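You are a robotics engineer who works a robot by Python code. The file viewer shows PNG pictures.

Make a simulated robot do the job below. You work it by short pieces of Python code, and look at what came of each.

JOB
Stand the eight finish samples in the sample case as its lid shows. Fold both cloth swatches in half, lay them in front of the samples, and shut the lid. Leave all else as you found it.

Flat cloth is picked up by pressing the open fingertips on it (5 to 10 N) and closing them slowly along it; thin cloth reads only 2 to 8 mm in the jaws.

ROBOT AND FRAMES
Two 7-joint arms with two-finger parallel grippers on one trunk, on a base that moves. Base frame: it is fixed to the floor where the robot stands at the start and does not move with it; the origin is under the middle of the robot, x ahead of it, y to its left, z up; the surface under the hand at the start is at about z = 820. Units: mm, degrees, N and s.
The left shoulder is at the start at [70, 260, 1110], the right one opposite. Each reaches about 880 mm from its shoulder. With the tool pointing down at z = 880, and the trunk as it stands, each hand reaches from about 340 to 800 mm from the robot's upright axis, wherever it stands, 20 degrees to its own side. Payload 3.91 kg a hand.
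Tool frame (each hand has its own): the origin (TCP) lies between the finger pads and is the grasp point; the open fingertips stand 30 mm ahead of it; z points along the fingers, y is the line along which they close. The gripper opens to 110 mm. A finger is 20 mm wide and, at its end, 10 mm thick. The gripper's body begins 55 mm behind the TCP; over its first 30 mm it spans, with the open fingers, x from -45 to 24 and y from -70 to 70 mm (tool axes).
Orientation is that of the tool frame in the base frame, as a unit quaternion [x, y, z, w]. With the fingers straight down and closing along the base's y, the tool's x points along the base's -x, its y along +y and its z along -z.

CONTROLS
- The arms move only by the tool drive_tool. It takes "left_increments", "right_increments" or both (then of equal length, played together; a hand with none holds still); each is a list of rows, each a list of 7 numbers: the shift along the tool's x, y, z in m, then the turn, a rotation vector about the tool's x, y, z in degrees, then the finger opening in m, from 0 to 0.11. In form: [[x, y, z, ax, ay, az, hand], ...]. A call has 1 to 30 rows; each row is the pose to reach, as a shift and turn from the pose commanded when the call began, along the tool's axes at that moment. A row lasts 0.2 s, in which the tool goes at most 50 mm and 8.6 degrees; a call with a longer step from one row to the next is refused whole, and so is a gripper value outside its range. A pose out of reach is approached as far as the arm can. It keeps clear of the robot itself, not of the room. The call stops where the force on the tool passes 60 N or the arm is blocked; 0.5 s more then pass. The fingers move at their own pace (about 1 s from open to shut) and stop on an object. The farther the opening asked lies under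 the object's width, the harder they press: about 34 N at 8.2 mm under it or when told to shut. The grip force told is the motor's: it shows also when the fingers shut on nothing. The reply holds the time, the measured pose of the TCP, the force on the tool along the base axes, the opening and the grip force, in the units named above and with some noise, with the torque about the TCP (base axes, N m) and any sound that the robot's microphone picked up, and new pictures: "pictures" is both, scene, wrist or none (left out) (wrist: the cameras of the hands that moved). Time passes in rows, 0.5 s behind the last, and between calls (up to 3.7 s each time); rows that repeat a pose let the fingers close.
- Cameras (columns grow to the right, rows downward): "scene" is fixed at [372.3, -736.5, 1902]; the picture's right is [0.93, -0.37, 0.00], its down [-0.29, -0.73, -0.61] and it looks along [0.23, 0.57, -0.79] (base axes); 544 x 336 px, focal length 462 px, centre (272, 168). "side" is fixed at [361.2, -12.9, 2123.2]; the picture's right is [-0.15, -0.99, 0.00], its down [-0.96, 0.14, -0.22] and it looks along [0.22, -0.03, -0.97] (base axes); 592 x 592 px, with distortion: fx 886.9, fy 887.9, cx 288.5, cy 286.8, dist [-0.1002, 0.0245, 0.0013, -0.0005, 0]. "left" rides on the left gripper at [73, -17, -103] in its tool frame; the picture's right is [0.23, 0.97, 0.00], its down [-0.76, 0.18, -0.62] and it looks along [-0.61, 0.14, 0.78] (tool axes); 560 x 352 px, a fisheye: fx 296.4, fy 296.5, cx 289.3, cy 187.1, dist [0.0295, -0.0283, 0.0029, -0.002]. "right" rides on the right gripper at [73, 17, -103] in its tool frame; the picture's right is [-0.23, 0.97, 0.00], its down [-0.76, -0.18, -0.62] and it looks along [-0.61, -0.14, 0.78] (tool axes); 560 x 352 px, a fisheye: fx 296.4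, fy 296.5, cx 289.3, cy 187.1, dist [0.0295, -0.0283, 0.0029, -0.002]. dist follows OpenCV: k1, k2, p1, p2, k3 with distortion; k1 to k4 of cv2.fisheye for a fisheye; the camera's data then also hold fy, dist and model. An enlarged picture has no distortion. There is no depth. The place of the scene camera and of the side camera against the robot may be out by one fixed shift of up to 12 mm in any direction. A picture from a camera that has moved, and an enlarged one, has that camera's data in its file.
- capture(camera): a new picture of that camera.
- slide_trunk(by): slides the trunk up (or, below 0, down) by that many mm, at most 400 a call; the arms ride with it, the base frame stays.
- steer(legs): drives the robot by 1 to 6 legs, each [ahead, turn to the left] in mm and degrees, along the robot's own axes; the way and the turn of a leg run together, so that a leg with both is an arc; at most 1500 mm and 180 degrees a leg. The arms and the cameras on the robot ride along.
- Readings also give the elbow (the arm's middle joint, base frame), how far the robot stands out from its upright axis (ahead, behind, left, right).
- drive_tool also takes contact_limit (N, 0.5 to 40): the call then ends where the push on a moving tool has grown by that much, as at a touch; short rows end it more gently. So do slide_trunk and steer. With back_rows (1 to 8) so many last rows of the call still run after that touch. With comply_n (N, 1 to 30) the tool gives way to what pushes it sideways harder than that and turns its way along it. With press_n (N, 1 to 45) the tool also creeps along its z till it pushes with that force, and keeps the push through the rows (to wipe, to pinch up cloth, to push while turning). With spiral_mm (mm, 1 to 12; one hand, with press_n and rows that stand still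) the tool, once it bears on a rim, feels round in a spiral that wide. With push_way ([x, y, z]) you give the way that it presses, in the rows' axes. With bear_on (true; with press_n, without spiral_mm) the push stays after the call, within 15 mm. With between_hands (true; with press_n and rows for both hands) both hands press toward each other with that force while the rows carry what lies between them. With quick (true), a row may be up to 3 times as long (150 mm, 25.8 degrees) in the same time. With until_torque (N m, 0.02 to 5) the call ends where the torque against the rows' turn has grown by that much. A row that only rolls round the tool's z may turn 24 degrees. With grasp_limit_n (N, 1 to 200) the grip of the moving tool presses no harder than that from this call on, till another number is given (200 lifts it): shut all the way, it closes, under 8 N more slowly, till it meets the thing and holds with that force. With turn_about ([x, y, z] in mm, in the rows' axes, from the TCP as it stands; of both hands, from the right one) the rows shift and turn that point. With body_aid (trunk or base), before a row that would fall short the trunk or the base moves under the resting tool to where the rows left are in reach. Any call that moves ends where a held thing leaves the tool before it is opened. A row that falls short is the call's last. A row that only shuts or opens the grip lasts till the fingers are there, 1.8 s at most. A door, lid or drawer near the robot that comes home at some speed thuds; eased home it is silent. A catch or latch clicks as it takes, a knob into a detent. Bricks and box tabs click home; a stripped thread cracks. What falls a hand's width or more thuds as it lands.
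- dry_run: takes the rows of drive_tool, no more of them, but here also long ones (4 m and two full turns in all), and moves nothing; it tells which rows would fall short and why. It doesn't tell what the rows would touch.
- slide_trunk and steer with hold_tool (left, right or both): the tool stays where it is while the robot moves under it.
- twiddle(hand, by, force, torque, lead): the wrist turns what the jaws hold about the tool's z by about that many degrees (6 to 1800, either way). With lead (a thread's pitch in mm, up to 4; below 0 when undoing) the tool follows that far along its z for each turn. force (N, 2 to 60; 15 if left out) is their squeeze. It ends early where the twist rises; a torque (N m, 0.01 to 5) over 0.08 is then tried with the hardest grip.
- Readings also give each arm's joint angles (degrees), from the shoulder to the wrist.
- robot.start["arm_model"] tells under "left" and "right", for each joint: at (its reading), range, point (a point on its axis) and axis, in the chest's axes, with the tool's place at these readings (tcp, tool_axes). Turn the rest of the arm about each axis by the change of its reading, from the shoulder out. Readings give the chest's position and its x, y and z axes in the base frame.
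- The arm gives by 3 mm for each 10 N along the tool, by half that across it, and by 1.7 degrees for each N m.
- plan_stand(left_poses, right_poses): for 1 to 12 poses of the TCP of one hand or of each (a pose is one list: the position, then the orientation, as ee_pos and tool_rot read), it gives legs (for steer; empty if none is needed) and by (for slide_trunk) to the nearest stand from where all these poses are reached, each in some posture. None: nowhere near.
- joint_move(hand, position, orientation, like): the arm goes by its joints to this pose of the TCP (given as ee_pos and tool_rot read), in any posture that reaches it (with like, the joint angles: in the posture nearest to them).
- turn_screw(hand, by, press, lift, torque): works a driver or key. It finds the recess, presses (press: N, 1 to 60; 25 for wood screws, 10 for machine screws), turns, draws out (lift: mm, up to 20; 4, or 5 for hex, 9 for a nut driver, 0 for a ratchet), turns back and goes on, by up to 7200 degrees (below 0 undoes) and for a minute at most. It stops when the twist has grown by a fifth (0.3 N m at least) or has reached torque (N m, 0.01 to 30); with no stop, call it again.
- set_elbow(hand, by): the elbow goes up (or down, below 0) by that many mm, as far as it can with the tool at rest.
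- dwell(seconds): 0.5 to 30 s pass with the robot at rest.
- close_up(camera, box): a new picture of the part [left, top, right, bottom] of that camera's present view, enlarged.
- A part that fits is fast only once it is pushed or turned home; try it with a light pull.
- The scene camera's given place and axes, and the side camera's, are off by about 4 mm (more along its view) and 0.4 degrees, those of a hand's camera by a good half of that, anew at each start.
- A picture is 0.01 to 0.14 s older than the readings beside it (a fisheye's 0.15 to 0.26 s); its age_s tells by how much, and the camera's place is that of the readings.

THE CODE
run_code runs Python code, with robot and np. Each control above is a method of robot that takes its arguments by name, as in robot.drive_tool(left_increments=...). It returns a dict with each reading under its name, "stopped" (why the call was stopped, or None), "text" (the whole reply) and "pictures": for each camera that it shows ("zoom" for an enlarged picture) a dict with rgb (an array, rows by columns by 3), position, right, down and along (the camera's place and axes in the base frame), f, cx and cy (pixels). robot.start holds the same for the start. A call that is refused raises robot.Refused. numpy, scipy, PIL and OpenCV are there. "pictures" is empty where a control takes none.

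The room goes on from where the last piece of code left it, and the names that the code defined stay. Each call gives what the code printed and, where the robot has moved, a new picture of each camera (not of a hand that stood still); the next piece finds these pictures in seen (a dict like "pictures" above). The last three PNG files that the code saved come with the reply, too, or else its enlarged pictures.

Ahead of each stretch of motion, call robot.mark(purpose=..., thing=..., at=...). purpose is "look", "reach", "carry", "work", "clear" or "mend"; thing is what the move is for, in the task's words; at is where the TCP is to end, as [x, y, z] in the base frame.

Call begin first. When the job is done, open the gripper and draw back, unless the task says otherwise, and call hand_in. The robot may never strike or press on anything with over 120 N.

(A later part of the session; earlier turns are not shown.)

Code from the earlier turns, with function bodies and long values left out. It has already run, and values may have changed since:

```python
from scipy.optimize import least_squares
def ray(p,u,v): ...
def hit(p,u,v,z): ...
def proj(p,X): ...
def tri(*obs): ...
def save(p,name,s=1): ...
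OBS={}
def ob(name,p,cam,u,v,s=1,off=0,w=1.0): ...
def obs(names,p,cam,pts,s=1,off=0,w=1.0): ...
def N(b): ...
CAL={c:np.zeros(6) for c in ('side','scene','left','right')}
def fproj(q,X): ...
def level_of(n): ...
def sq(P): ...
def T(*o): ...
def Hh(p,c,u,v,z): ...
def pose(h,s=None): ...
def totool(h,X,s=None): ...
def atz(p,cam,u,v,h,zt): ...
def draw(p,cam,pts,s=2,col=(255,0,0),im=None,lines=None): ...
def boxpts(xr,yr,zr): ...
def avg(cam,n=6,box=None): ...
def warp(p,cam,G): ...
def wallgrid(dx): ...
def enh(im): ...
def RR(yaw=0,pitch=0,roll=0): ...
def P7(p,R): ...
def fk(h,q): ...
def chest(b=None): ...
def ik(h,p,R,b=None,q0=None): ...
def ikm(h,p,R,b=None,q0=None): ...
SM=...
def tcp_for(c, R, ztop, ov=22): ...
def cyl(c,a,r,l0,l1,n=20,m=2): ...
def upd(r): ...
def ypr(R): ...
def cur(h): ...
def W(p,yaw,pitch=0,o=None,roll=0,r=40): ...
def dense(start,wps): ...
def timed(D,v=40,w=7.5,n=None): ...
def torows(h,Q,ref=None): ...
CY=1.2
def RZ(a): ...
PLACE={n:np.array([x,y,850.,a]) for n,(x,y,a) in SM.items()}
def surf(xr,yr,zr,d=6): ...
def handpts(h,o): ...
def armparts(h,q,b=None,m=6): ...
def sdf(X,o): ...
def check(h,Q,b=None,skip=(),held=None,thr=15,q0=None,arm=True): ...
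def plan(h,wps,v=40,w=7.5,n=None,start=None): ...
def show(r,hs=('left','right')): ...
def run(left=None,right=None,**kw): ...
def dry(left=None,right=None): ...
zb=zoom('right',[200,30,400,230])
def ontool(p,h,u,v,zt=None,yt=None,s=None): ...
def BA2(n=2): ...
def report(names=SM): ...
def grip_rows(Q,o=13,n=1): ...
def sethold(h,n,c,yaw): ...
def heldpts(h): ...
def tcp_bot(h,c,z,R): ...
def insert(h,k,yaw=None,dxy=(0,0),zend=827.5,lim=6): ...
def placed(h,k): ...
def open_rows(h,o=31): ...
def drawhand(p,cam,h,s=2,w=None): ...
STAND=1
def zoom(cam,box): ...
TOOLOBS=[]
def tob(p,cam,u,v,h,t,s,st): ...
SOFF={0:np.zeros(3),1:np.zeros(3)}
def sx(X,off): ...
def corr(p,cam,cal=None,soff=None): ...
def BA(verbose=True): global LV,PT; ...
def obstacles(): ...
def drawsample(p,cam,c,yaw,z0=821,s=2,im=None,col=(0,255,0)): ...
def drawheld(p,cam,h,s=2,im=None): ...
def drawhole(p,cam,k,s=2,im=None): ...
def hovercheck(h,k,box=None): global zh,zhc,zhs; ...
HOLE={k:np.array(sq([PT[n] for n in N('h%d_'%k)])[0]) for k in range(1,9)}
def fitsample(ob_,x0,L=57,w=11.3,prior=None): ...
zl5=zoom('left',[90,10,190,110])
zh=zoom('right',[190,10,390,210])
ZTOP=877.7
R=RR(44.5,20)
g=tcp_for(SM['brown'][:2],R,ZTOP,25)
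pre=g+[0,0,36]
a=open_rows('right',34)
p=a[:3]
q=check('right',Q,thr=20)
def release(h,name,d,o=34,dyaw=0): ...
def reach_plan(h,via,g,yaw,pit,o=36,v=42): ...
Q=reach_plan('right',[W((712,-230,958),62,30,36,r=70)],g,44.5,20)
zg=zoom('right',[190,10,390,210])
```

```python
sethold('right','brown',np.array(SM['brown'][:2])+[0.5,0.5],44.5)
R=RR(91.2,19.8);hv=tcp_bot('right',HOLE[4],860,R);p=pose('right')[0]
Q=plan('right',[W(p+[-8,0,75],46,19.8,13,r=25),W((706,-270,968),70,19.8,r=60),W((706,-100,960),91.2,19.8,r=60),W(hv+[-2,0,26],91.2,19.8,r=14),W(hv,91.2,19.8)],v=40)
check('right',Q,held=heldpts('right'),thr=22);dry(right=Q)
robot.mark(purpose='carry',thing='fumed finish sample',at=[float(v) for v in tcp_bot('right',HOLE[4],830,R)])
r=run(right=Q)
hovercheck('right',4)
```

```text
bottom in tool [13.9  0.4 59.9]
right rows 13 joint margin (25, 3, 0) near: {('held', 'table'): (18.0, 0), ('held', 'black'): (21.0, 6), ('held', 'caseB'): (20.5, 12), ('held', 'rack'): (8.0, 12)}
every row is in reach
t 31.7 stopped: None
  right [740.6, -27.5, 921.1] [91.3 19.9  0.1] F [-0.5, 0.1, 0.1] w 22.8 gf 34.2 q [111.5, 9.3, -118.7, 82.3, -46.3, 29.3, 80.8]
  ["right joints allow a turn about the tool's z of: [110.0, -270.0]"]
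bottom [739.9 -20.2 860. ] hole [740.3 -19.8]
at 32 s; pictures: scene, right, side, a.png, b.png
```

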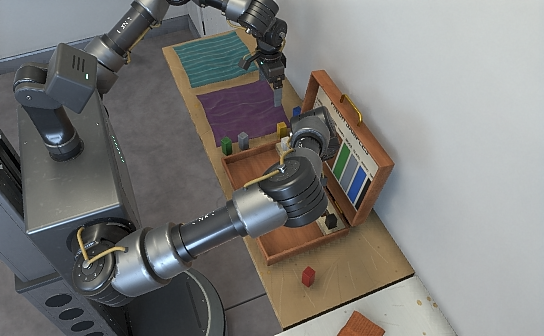

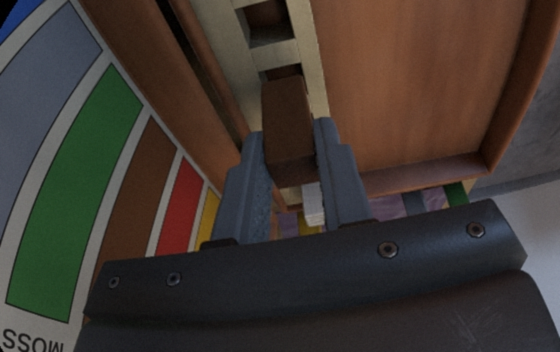

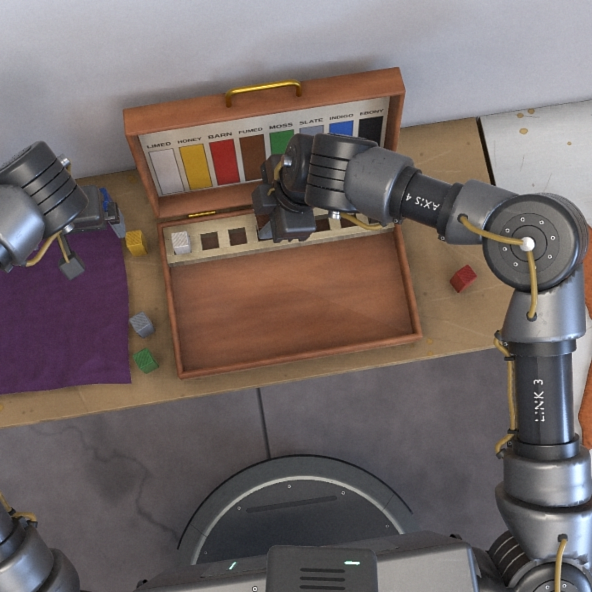

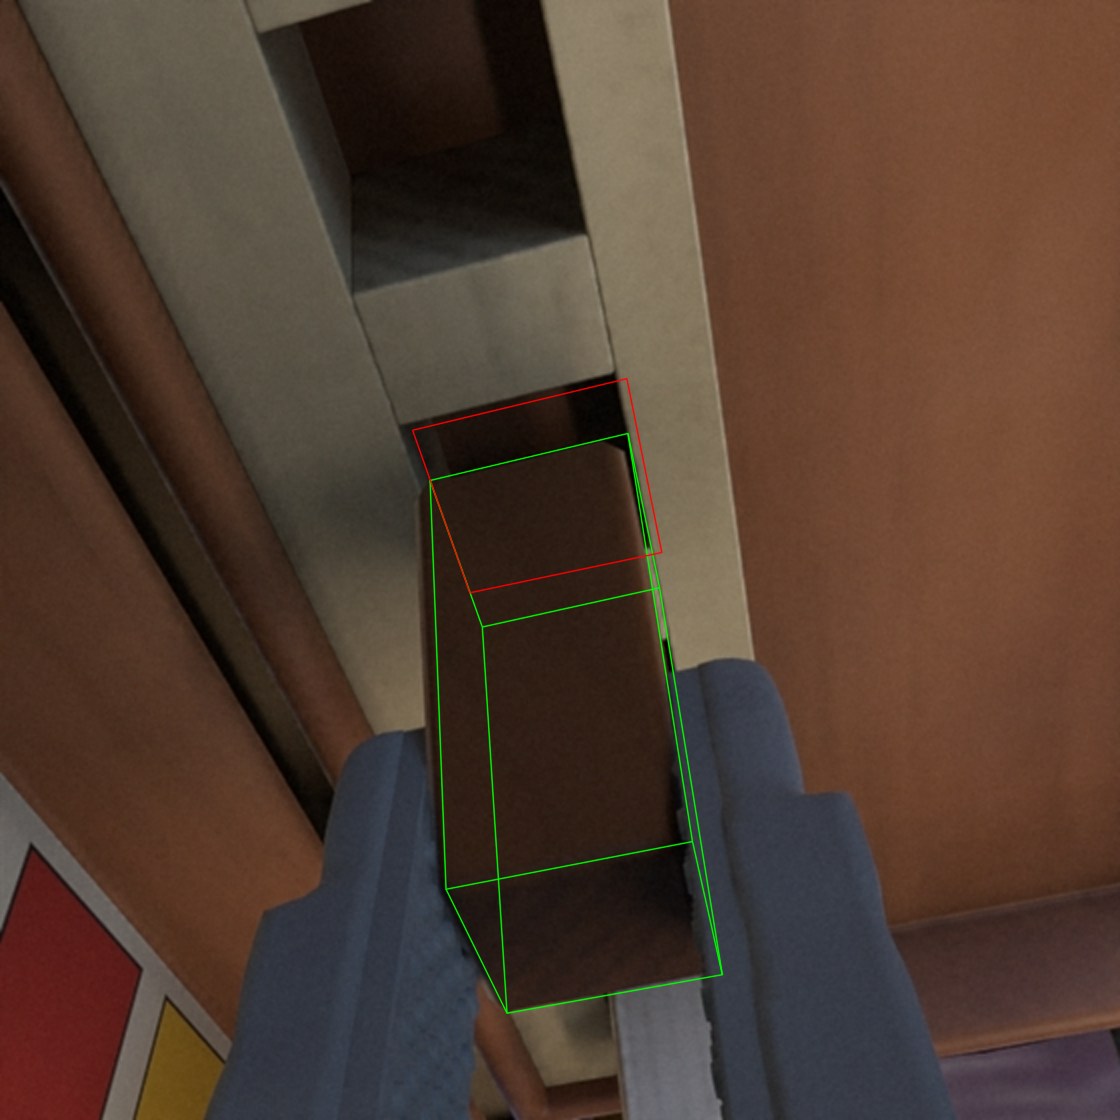

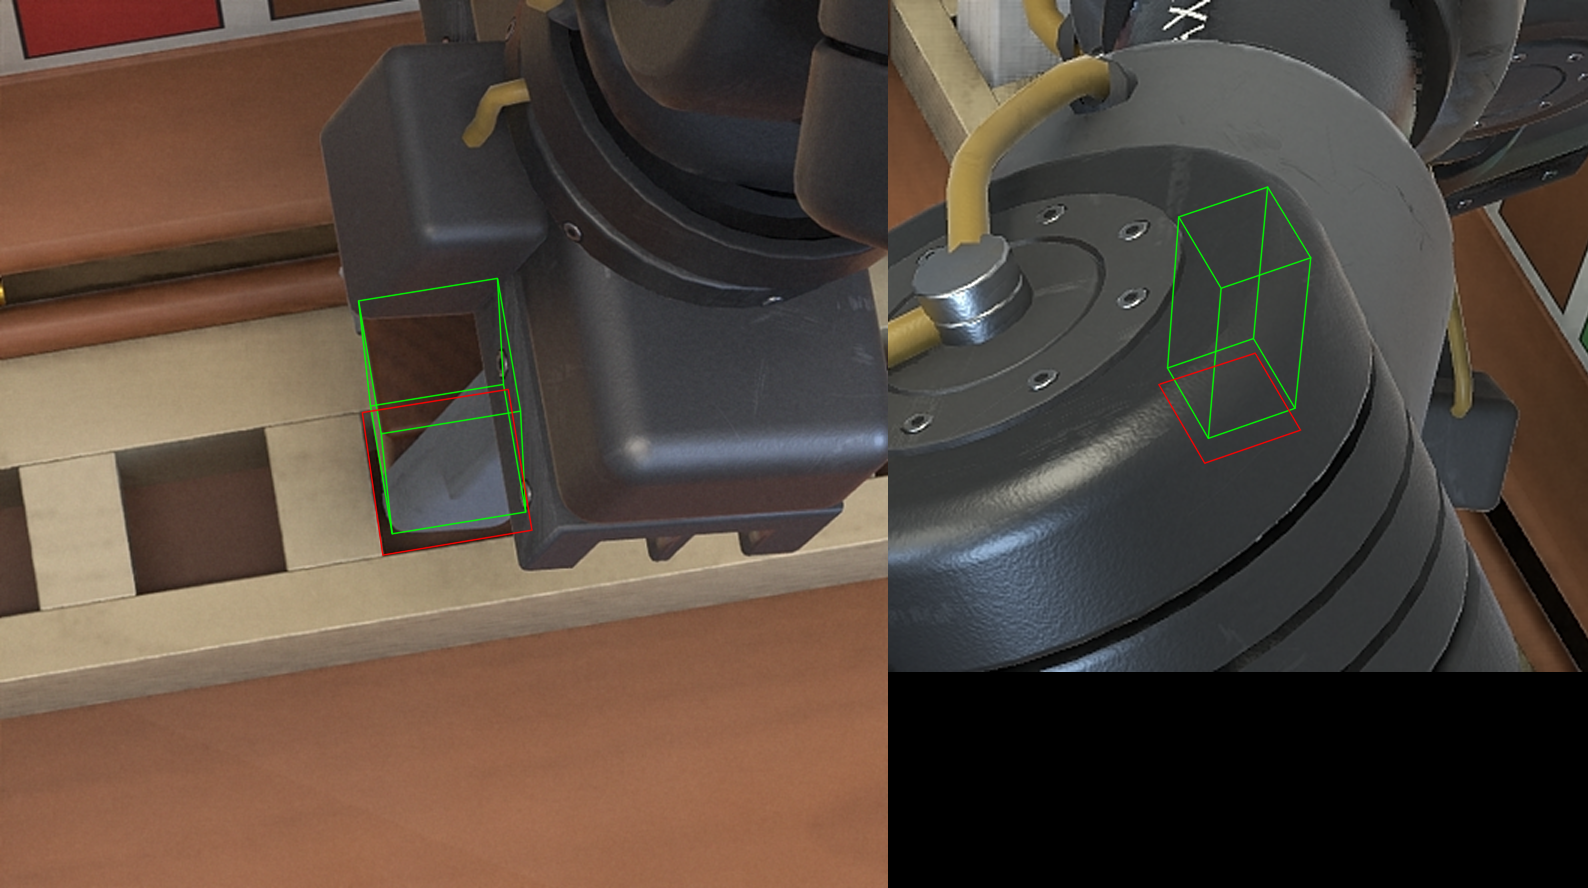

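```python
r=insert('right',4,dxy=(0.2,-0.4),zend=828)
zh=zoom('right',[190,10,390,210]);save(zh,'a.png',1.2)
```

```text
t 33.5 stopped: None
  right [740.6, -27.1, 889.9] [91.3 20.   0.1] F [-1.1, 2.3, 0.6] w 22.8 gf 34.2 q [108.2, 9.2, -119.2, 82.1, -45.2, 26.3, 79.9]
  ["right joints allow a turn about the tool's z of: [110.0, -270.0]"]
bottom at [739.9 -19.7 828.8] hole [740.3 -19.8]
at 34 s; pictures: scene, right, side, a.png
```

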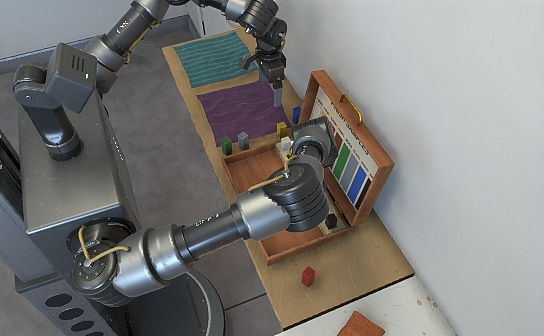

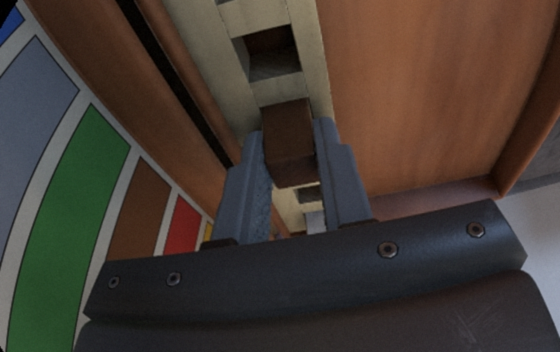

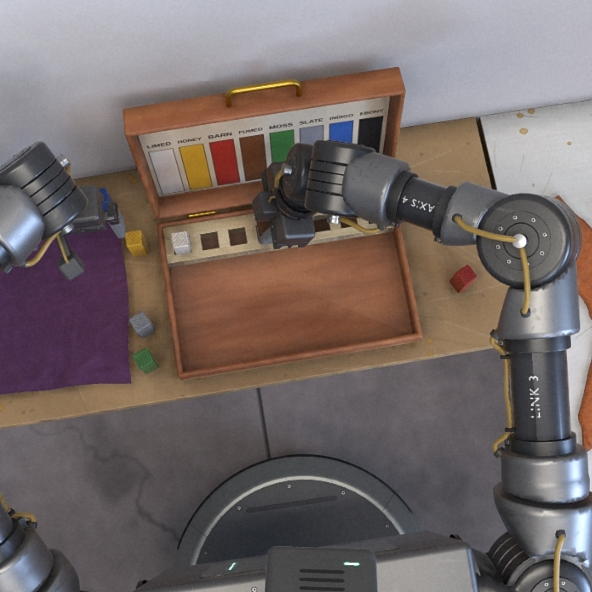

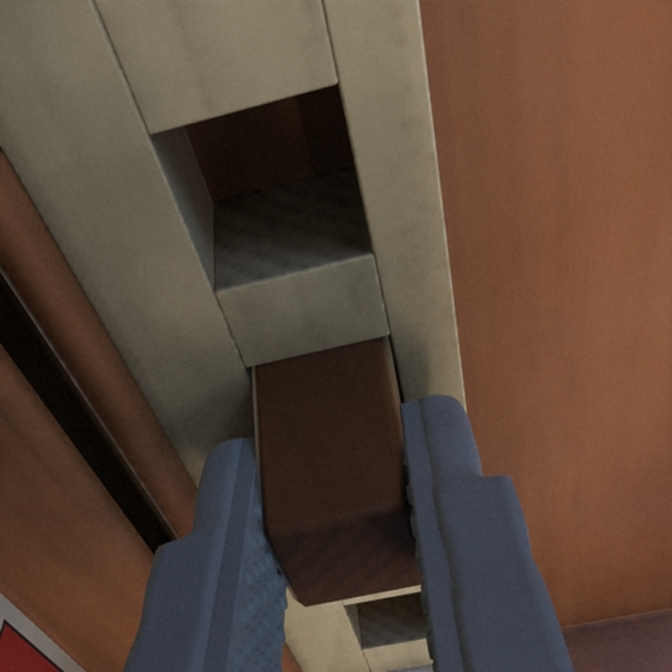

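```python
placed('right',4)
release('right','fumed finish sample',np.array([-4,-10,42]))
R=RR(116.7,20);g=tcp_for(SM['red'][:2],R,ZTOP,25)
Q=reach_plan('right',[W((690,-140,948),100,20,36,r=70)],g,116.7,20)
check('right',Q[:-1],thr=20);dry(right=Q)
robot.mark(purpose='reach',thing='barn finish sample',at=[float(v) for v in g])
r=run(right=Q)
zg=zoom('right',[190,10,390,210]);save(drawsample(zg,'right',SM['red'],SM['red'][2],820.5,2),'a.png')
```

```text
t 35.1 stopped: None
  right [737.0, -37.2, 931.3] [91.3 20.   0.1] F [-0.3, -0.1, 0.2] w 33.8 gf 0.0 q [112.2, 11.2, -117.3, 83.9, -48.0, 29.2, 80.3]
  ["right joints allow a turn about the tool's z of: [100.0, -270.0]"]
right rows 13 joint margin (23, 5, 7) near: {('tip', 'red'): (7.0, 12), ('finger', 'red'): (7.0, 12)}
every row is in reach
t 38.5 stopped: None
  right [630.6, -307.3, 881.1] [116.8  19.8  -0.1] F [-0.6, 0.3, 1.7] w 23.2 gf 34.0 q [114.7, 47.5, -124.8, 106.3, -59.2, 28.4, 32.5]
  ["right joints allow a turn about the tool's z of: [140.0, -210.0]"]
at 39 s; pictures: scene, right, side, a.png
```

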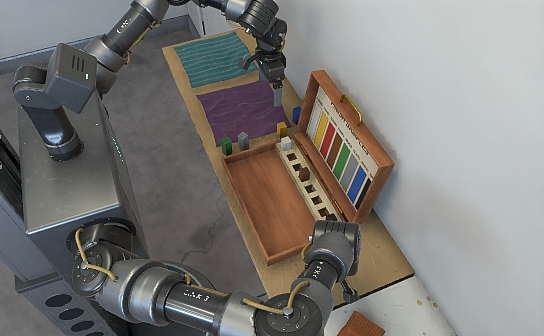

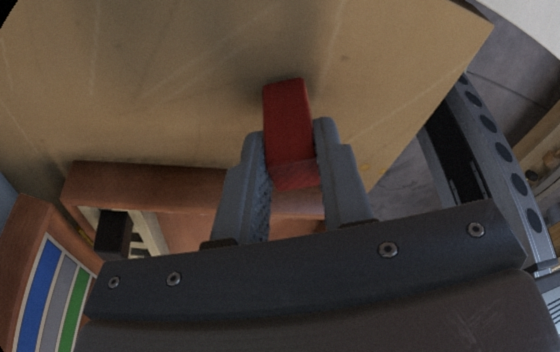

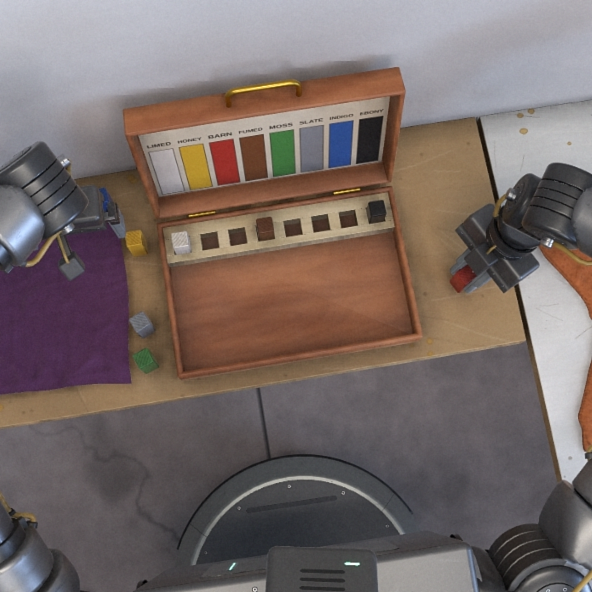

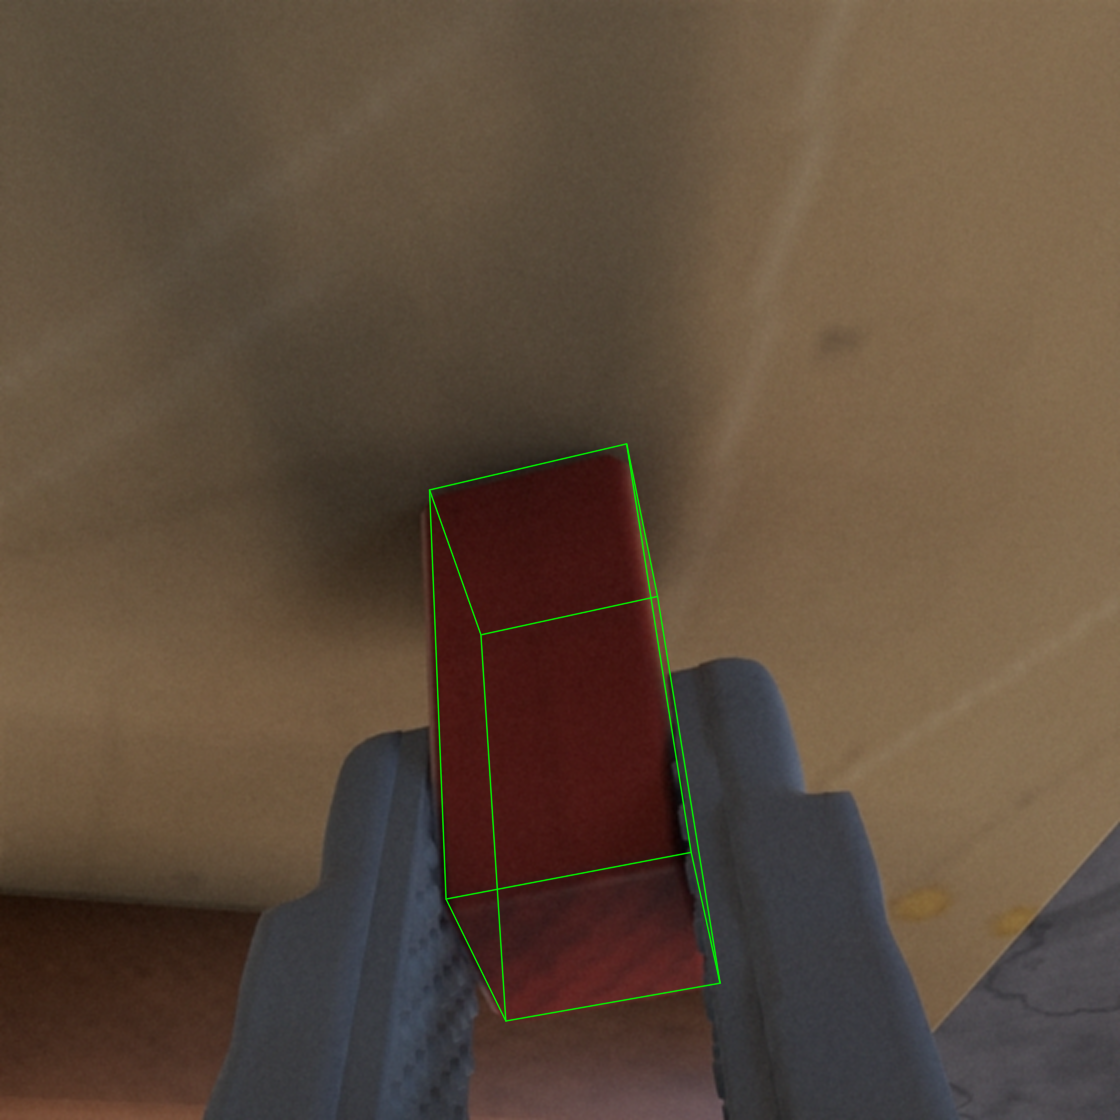

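```python
sethold('right','red',np.array(SM['red'][:2]),116.7)
R=RR(91.2,19.8);hv=tcp_bot('right',HOLE[3],860,R);p=pose('right')[0]
Q=plan('right',[W(p+[4,4,72],116,19.8,13,r=30),W((694,-40,958),91.2,19.8,r=60),W(hv+[-3,0,30],91.2,19.8,r=14),W(hv,91.2,19.8)],v=40)
check('right',Q,held=heldpts('right'),thr=22);dry(right=Q)
robot.mark(purpose='carry',thing='barn finish sample',at=[float(v) for v in tcp_bot('right',HOLE[3],830,R)])
r=run(right=Q)
hovercheck('right',3)
```

```text
bottom in tool [13.  -0.  59.2]
right rows 13 joint margin (22, 5, 1) near: {('held', 'table'): (16.9, 0), ('held', 'brown'): (10.5, 10), ('held', 'rack'): (8.0, 12), ('held', 'caseB'): (20.4, 12)}
every row is in reach
t 41.6 stopped: None
  right [739.5, 14.4, 919.8] [91.4 20.  -0.2] F [-0.4, 0.2, 0.0] w 22.8 gf 33.7 q [107.2, 5.0, -110.8, 76.7, -54.0, 26.4, 78.5]
  ["right joints allow a turn about the tool's z of: [110.0, -270.0]"]
bottom [739.6  22.5 859.7] hole [739.5  22.1]
at 42 s; pictures: scene, right, side, a.png, b.png
```

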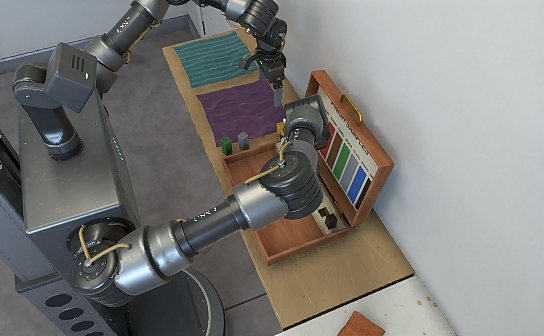

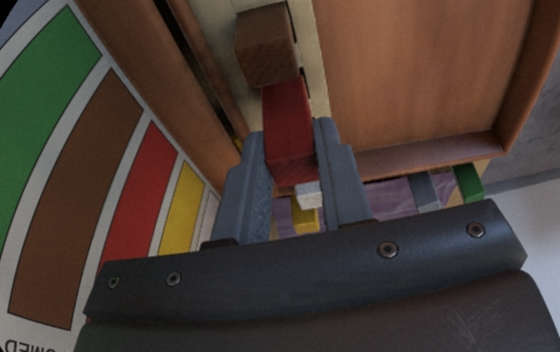

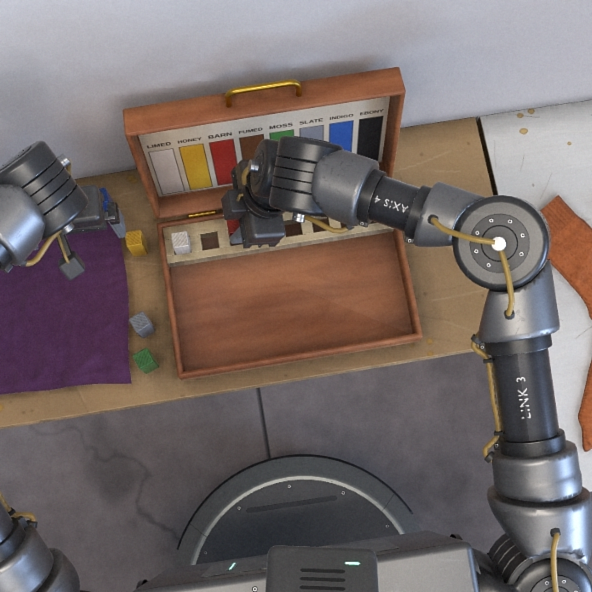

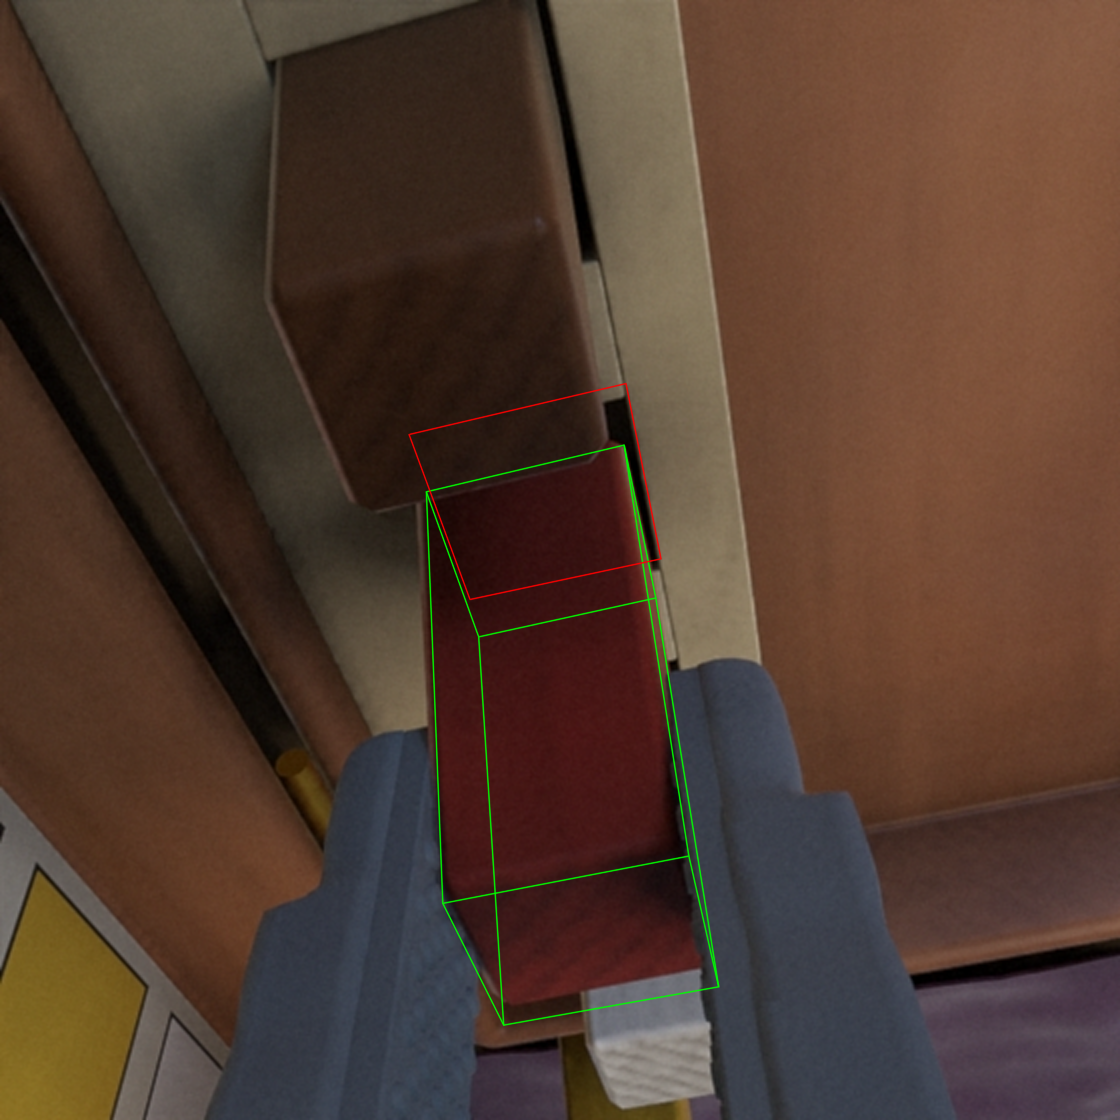

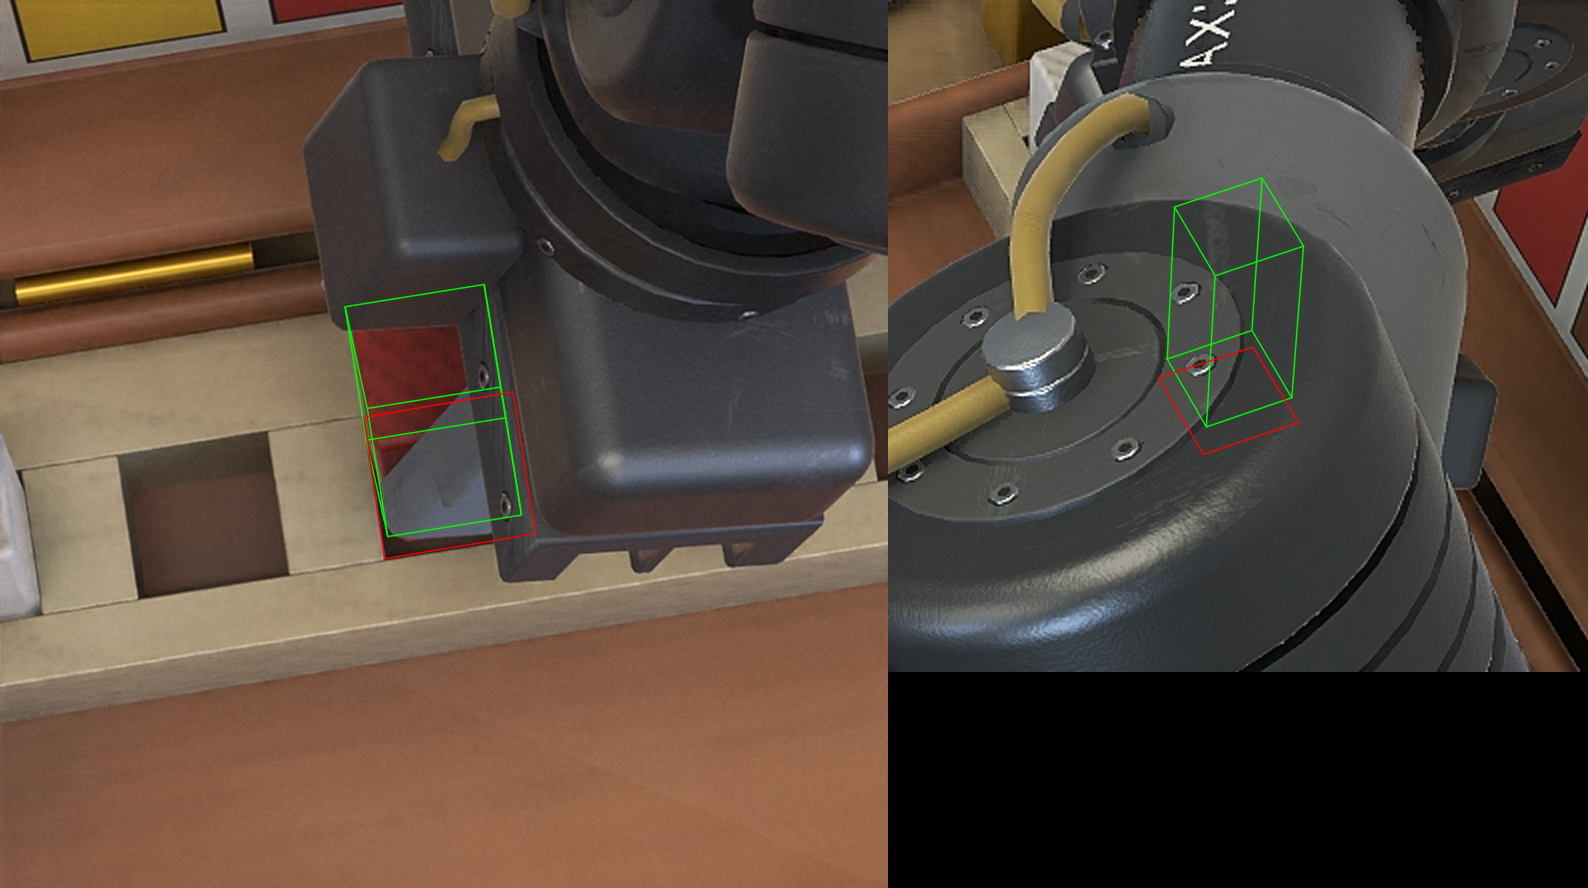

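```python
r=insert('right',3,dxy=(-0.3,1.1),zend=828.5)
zh=zoom('right',[190,10,390,210]);zl5=zoom('left',[20,10,190,130]);save(np.hstack([zh['rgb'],zl5['rgb']]),'a.png',1.3)
```

```text
t 43.5 stopped: None
  right [739.2, 14.6, 891.1] [91.3 20.2 -0.2] F [0.1, -0.8, 5.7] w 22.8 gf 33.8 q [104.1, 5.0, -111.4, 76.6, -52.7, 23.7, 77.7]
  ["right joints allow a turn about the tool's z of: [110.0, -270.0]"]
bottom at [739.3  22.9 831.1] hole [739.5  22.1]
at 44 s; pictures: scene, right, side, a.png
```

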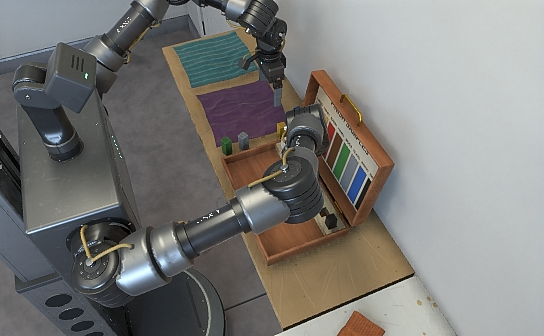

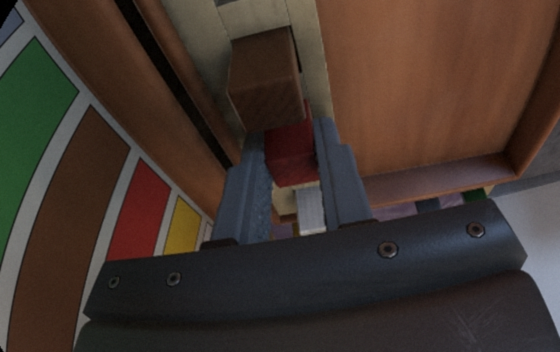

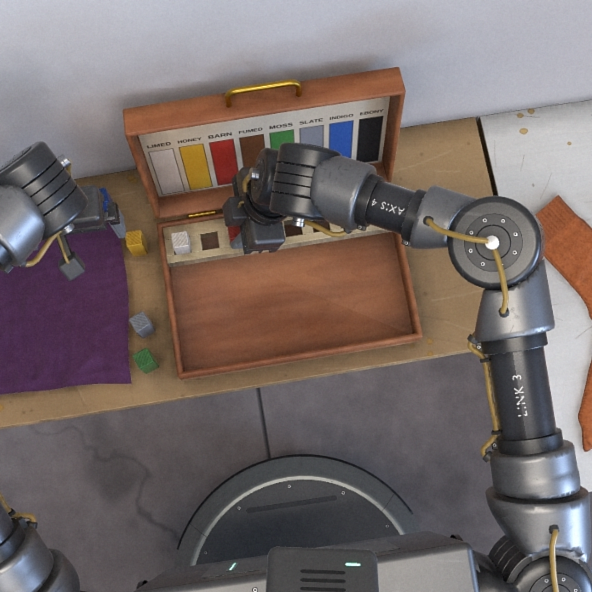

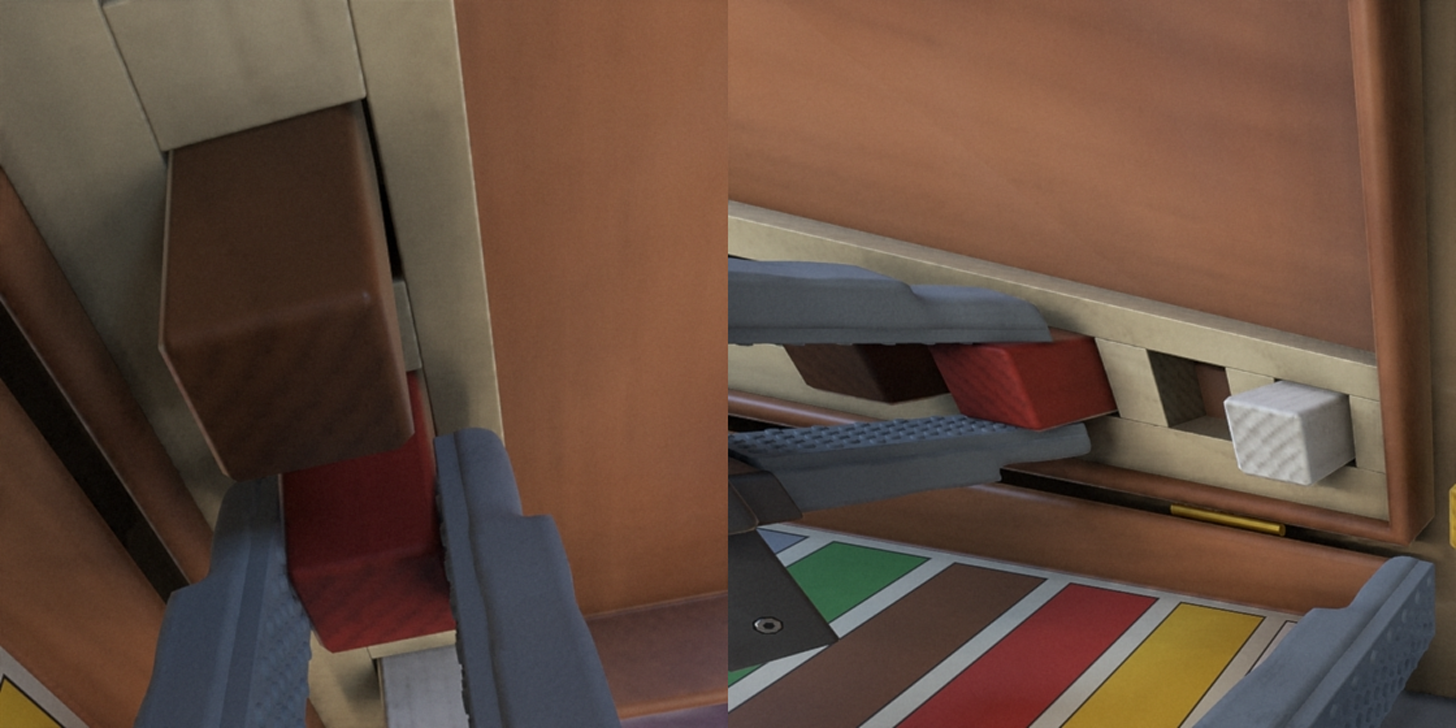

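```python
placed('right',3)
a=open_rows('right',34);p=a[:3]
Q=np.vstack([a,plan('right',[W(p+[-4,-6,55],91.3,20,34,r=25),W((610,-290,985),91,12,50)],start=a,v=42)])
check('right',Q,thr=15);dry(right=Q)
robot.mark(purpose='clear',thing='barn finish sample',at=[610,-290,985])
r=run(right=Q)
R=RR(8,25);g=tcp_for(SM['blue'][:2],R,ZTOP,25)
Q=plan('left',[W(g+[-10,2,62],8,25,38,r=25),W(g+[0,0,36],8,25,36)],v=30,w=6)
q=check('left',Q,thr=20);dry(left=Q);check('left',[W(g,8,25,36)[0]],thr=20,q0=q)
Rh=RR(-88.8,25);check('left',[W(tcp_for(HOLE[7],Rh,z,25),-88.8,25,34)[0] for z in(945,886)],thr=20,q0=q)
robot.mark(purpose='reach',thing='indigo finish sample',at=[float(v) for v in g])
r=run(left=Q)
zg=zoom('left',[190,10,390,210]);save(drawsample(zg,'left',SM['blue'],SM['blue'][2],820.5,2,drawhand(zg,'left','left')),'a.png')
```

```text
right rows 12 joint margin (22, 5, 11) near: {('tip', 'caseB'): (5.5, 0), ('tip', 'rack'): (7.4, 0), ('tip', 'red'): (4.2, 1), ('finger', 'brown'): (14.0, 0), ('finger', 'red'): (5.6, 0)}
every row is in reach
t 47.1 stopped: None
  right [609.5, -289.1, 985.0] [90.8 11.8  0.3] F [-0.4, -0.2, 0.0] w 48.8 gf 0.0 q [126.2, 48.3, -114.7, 118.3, -70.1, 26.9, 70.3]
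  ["right joints allow a turn about the tool's z of: [100.0, -240.0]"]
left rows 7 joint margin (8, 7, 4) near: {('tip', 'blue'): (9.5, 6), ('body', 'lidL'): (18.2, 6)}
every row is in reach
left rows 1 joint margin (11, 7, 0) near: {('tip', 'blue'): (6.8, 0), ('finger', 'blue'): (6.9, 0), ('body', 'lidL'): (17.4, 0)}
left rows 2 joint margin (13, 2, 0) near: {('tip', 'caseB'): (4.6, 1), ('tip', 'rack'): (4.8, 1), ('tip', 'lidB'): (14.9, 1), ('tip', 'black'): (17.9, 1), ('finger', 'lidB'): (15.9, 1)}
t 49.0 stopped: None
  left [815.5, 215.7, 916.2] [ 8.  25.1 -0. ] F [0.0, -0.3, 0.1] w 37.2 gf 0.0 q [110.1, 22.6, -116.7, 88.1, -64.4, -4.9, 163.2]
  ["left joints allow a turn about the tool's z of: [340.0, -10.0]"]
at 49 s; pictures: scene, right, left, side, a.png
```

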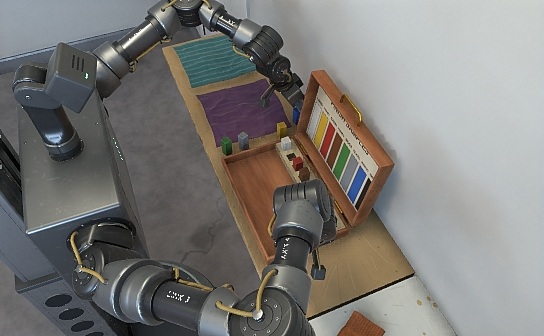

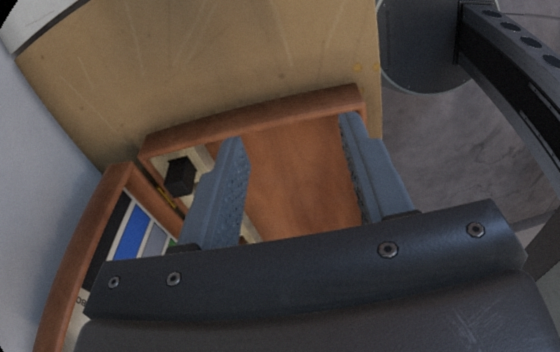

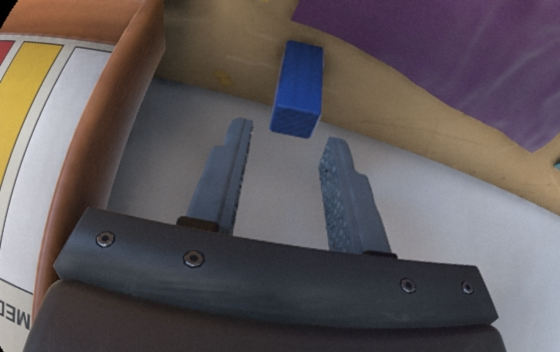

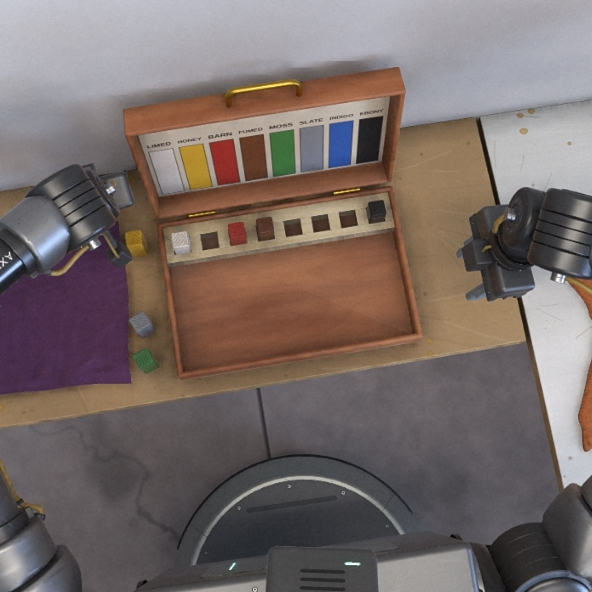

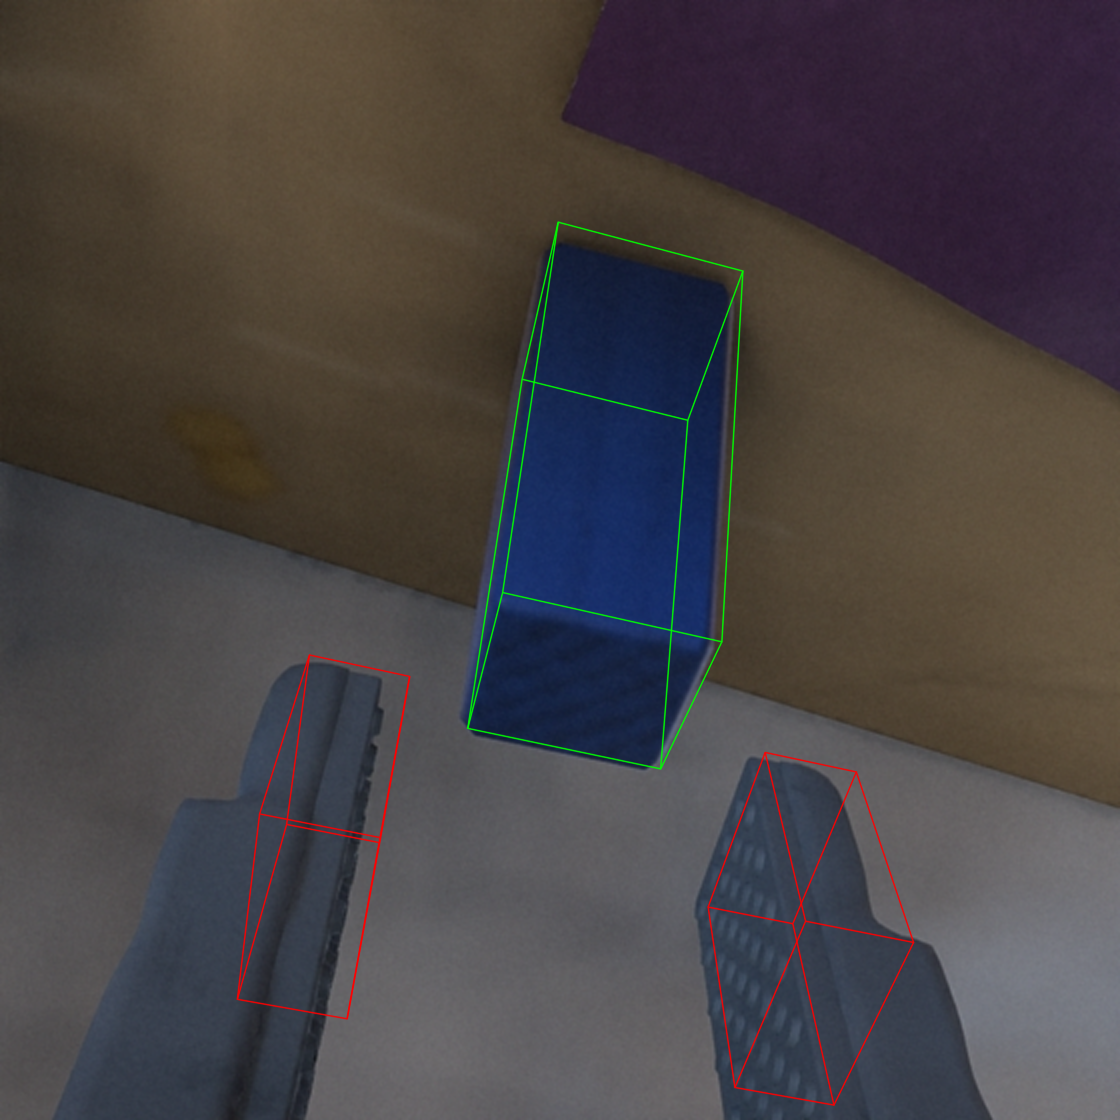

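```python
import inspect
FING=[(zg,'left',pose('left'),[(381,679),(748,757),(697,906)]),(zb,'right',(np.array([569.1,-252.2,917.6]),RR(1.8,11.8,-0.1)),[(652,551),(326,621),(382,775)])]
def fingerpts(cal):
    out=[]
    for p,h,(P,R),uv in FING:
        q=corr(p,h,cal,{0:np.zeros(3),1:np.zeros(3),2:np.zeros(3)});l=[]
        for u,v in uv:
            o,d=ray(q,u/2,v/2);o=R.T@(o-P);d=R.T@d;l.append(o+d*(29-o[2])/d[2])
        out.append(np.array(l))
    return out
print(fingerpts(CAL))
obs(N('blue'),zg,'left',[(655,772),(462,728),(494,603),(713,650)],2);ob('pFR',zg,'left',561,119,2);ob('s3',zg,'left',222,450,2,w=.5)
def BA(verbose=True):
    global PT,LV
    names=[n for n,o in OBS.items() if len(o)>1 or level_of(n)]
    lv=sorted({level_of(n) for n in names if level_of(n)});cams=list(CAL);sts=[s for s in SOFF if s!=STAND]
    X0=[PT[n] if n in PT else (tri(*[(corr(p,c),u,v) for p,c,u,v,w in OBS[n]])[0] if len(OBS[n])>1 else hit(corr(*OBS[n][0][:2]),*OBS[n][0][2:4],LV[level_of(n)])) for n in names]
    pics={}
    for i,n in enumerate(names):
        for p,c,u,v,w in OBS[n]: pics.setdefault(id(p),(p,c,[]))[2].append((i,u,v,w))
    pics=[(p,c,np.array(l)) for p,c,l in pics.values()]
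    hp=[id(p) for p,c,l in pics if c in('left','right')]
    li=np.array([(i,lv.index(level_of(n))) for i,n in enumerate(names) if level_of(n)])
    k0=27+len(lv);k1=k0+3*len(sts);k2=k1+3*len(hp)
    x0=np.concatenate([np.concatenate([CAL[c] for c in cams]),np.zeros(3),[LV[l] for l in lv],np.ravel([SOFF[s] for s in sts]),np.zeros(3*len(hp)),np.ravel(X0)])
    def unpack(x):
        so={s:x[k0+3*i:k0+3*i+3] for i,s in enumerate(sts)};so[STAND]=np.zeros(3)
        return {c:x[6*i:6*i+6] for i,c in enumerate(cams)},x[24:27],x[27:k0],so,x[k2:].reshape(-1,3),dict(zip(hp,x[k1:k2].reshape(-1,3)))
    def emm(q,X,uv):
        d=X-q['position'];z=d@q['along']
        return (np.stack([d@q['right']/z*q['f']+q['cx'],d@q['down']/z*q['f']+q['cy']],-1)-uv)*(z/q['f'])[...,None]
    def res(x,det=False):
        cal,sh,L,so,P,dp=unpack(x);r=[];D=[]
        for p,c,l in pics:
            e=emm(corr(p,c,cal,so),P[l[:,0].astype(int)]-dp.get(id(p),0),l[:,1:3]);r.append((e*l[:,3:]/{'side':0.5,'scene':0.9,'left':0.5,'right':0.5}[c]).ravel())
            if det: D+=[(names[int(i)],c,ee.round(1).tolist()) for i,ee in zip(l[:,0],e)]
        for p,c,uv,X,st in TOOLOBS:
            e=emm(corr(p,c,cal,so),sx(X,so[st])[None],uv);r.append(e.ravel()/0.9)
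            if det: D.append(('tool',st,e.round(1).ravel().tolist()))
        r.append((P[li[:,0],2]-L[li[:,1]])/0.3);r.append(x[k1:k2]/0.7)
        fl,fr=fingerpts(cal);r.append(np.array([fl[0,1]+fl[1,1],fr[0,1]+fr[1,1],fl[1,0]+fl[2,0],fr[1,0]+fr[2,0]])/2/[0.3,0.3,1,1])
        for c in('side','scene'): r+=[(cal[c][:3]-sh)/3.5,cal[c][3:]/0.3]
        for c in('left','right'): r+=[cal[c][:3]/1.5,cal[c][3:]/0.16]
        r+=[sh/6]+[so[s]/[3,3,0.3] for s in sts]
        return D if det else np.concatenate(r)
    s=least_squares(res,x0,loss='soft_l1',f_scale=2.0,x_scale='jac',max_nfev=60,ftol=1e-7)
    cal,sh,L,so,P,dp=unpack(s.x);LV=dict(zip(lv,L));PT=dict(zip(names,P));SOFF.update(so)
    for c in cams: CAL[c]=cal[c].copy()
    print('cost',s.cost,s.nfev,'shift',sh.round(1),{k:round(float(v),1) for k,v in LV.items()},{k:v.round(2) for k,v in SOFF.items()})
    for c in cams: print(c,CAL[c].round(2))
    print('dp',[v.round(1).tolist() for v in dp.values()])
    print('big:',[d for d in res(s.x,True) if np.abs(d[2]).max()>1.3 or d[0]=='tool'])
BA();report();print(fingerpts(CAL))
save(drawsample(zg,'left',sq([PT[m] for m in N('blue')])[0],8,820.5,2,drawhand(zg,'left','left')),'a.png')
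```

```text
[array([[  9.57798757, -21.32206358,  29.        ],
       [  9.59171092,  16.75912237,  29.        ],
       [ -9.4911202 ,  17.06175557,  29.        ]]), array([[  7.91901867,  17.34079996,  29.        ],
       [  7.78931361, -16.24175357,  29.        ],
       [-11.68540927, -15.82910231,  29.        ]])]
cost 64.47522351249893 16 shift [-1.5  9.7  2.4] {'rack': 851.1, 'table': 819.4, 'top': 876.7} {0: array([-0.49,  1.03, -0.08]), 1: array([0., 0., 0.])}
side [ 1.18 12.02  2.02  0.1  -0.13 -0.09]
scene [-4.94  9.97  3.67  0.32 -0.13  0.31]
left [ 1.3  -2.32  1.    0.02  0.23 -0.01]
right [-1.39 -0.35  0.05 -0.05 -0.05  0.05]
dp [[-0.3, -0.7, 0.1], [0.4, 0.6, 0.3], [0.1, 1.0, 0.1], [0.3, -0.8, -0.1], [0.1, -0.1, 0.3], [-0.7, 0.1, -0.4], [0.1, 0.5, 0.0], [0.6, 0.3, -0.7], [-0.3, 0.6, 1.6], [-0.5, -0.2, -0.5], [0.6, -0.5, -0.8]]
big: [('green2', 'scene', [-1.9, 0.5]), ('red1', 'scene', [0.1, -1.8]), ('white1', 'scene', [0.8, 2.1]), ('yellow1', 'scene', [-0.7, 2.6]), ('yellow2', 'scene', [1.5, 2.0]), ('tool', 0, [0.9, -0.6]), ('tool', 0, [0.3, 0.3]), ('tool', 0, [-0.5, 0.6]), ('tool', 0, [-1.2, -0.2]), ('tool', 1, [-0.5, -0.7]), ('tool', 1, [-0.6, 0.5])]
green (array([573.8, 179.6]), np.float64(21.9), array([22.9, 22.4, 22.7, 22.5]))
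gray (array([627.4, 178.7]), np.float64(24.9), array([22.1, 22. , 22.2, 22.5]))
yellow (array([752.3, 174.3]), np.float64(0.9), array([23.7, 21.9, 23.6, 22.5]))
blue (array([824.5, 218.9]), np.float64(8.0), array([23.3, 21.6, 23.4, 21.8]))
black (array([ 572.1, -251.8]), np.float64(2.5), array([22.9, 22.1, 22.8, 22.5]))
red (array([ 627.7, -299.5]), np.float64(26.8), array([22. , 22.5, 22.1, 22.2]))
brown (array([ 825.9, -318.4]), np.float64(44.2), array([22.4, 22.2, 22.7, 22.5]))
white (array([ 839.7, -237.9]), np.float64(-4.4), array([24.1, 22.5, 23.1, 22.6]))
{1: [738.0, 107.6], 2: [738.9, 65.6], 3: [739.8, 23.6], 4: [740.5, -18.5], 5: [741.3, -60.6], 6: [742.2, -102.5], 7: [743.0, -144.4], 8: [744.0, -186.6]}
[array([[  9.33168287, -19.38461719,  29.        ],
       [  9.3371158 ,  18.97773376,  29.        ],
       [ -9.84017365,  19.25691823,  29.        ]]), array([[  8.26396015,  17.03920498,  29.        ],
       [  8.21809596, -16.43319049,  29.        ],
       [-11.17772183, -16.06147923,  29.        ]])]
at 49 s; pictures: a.png
```

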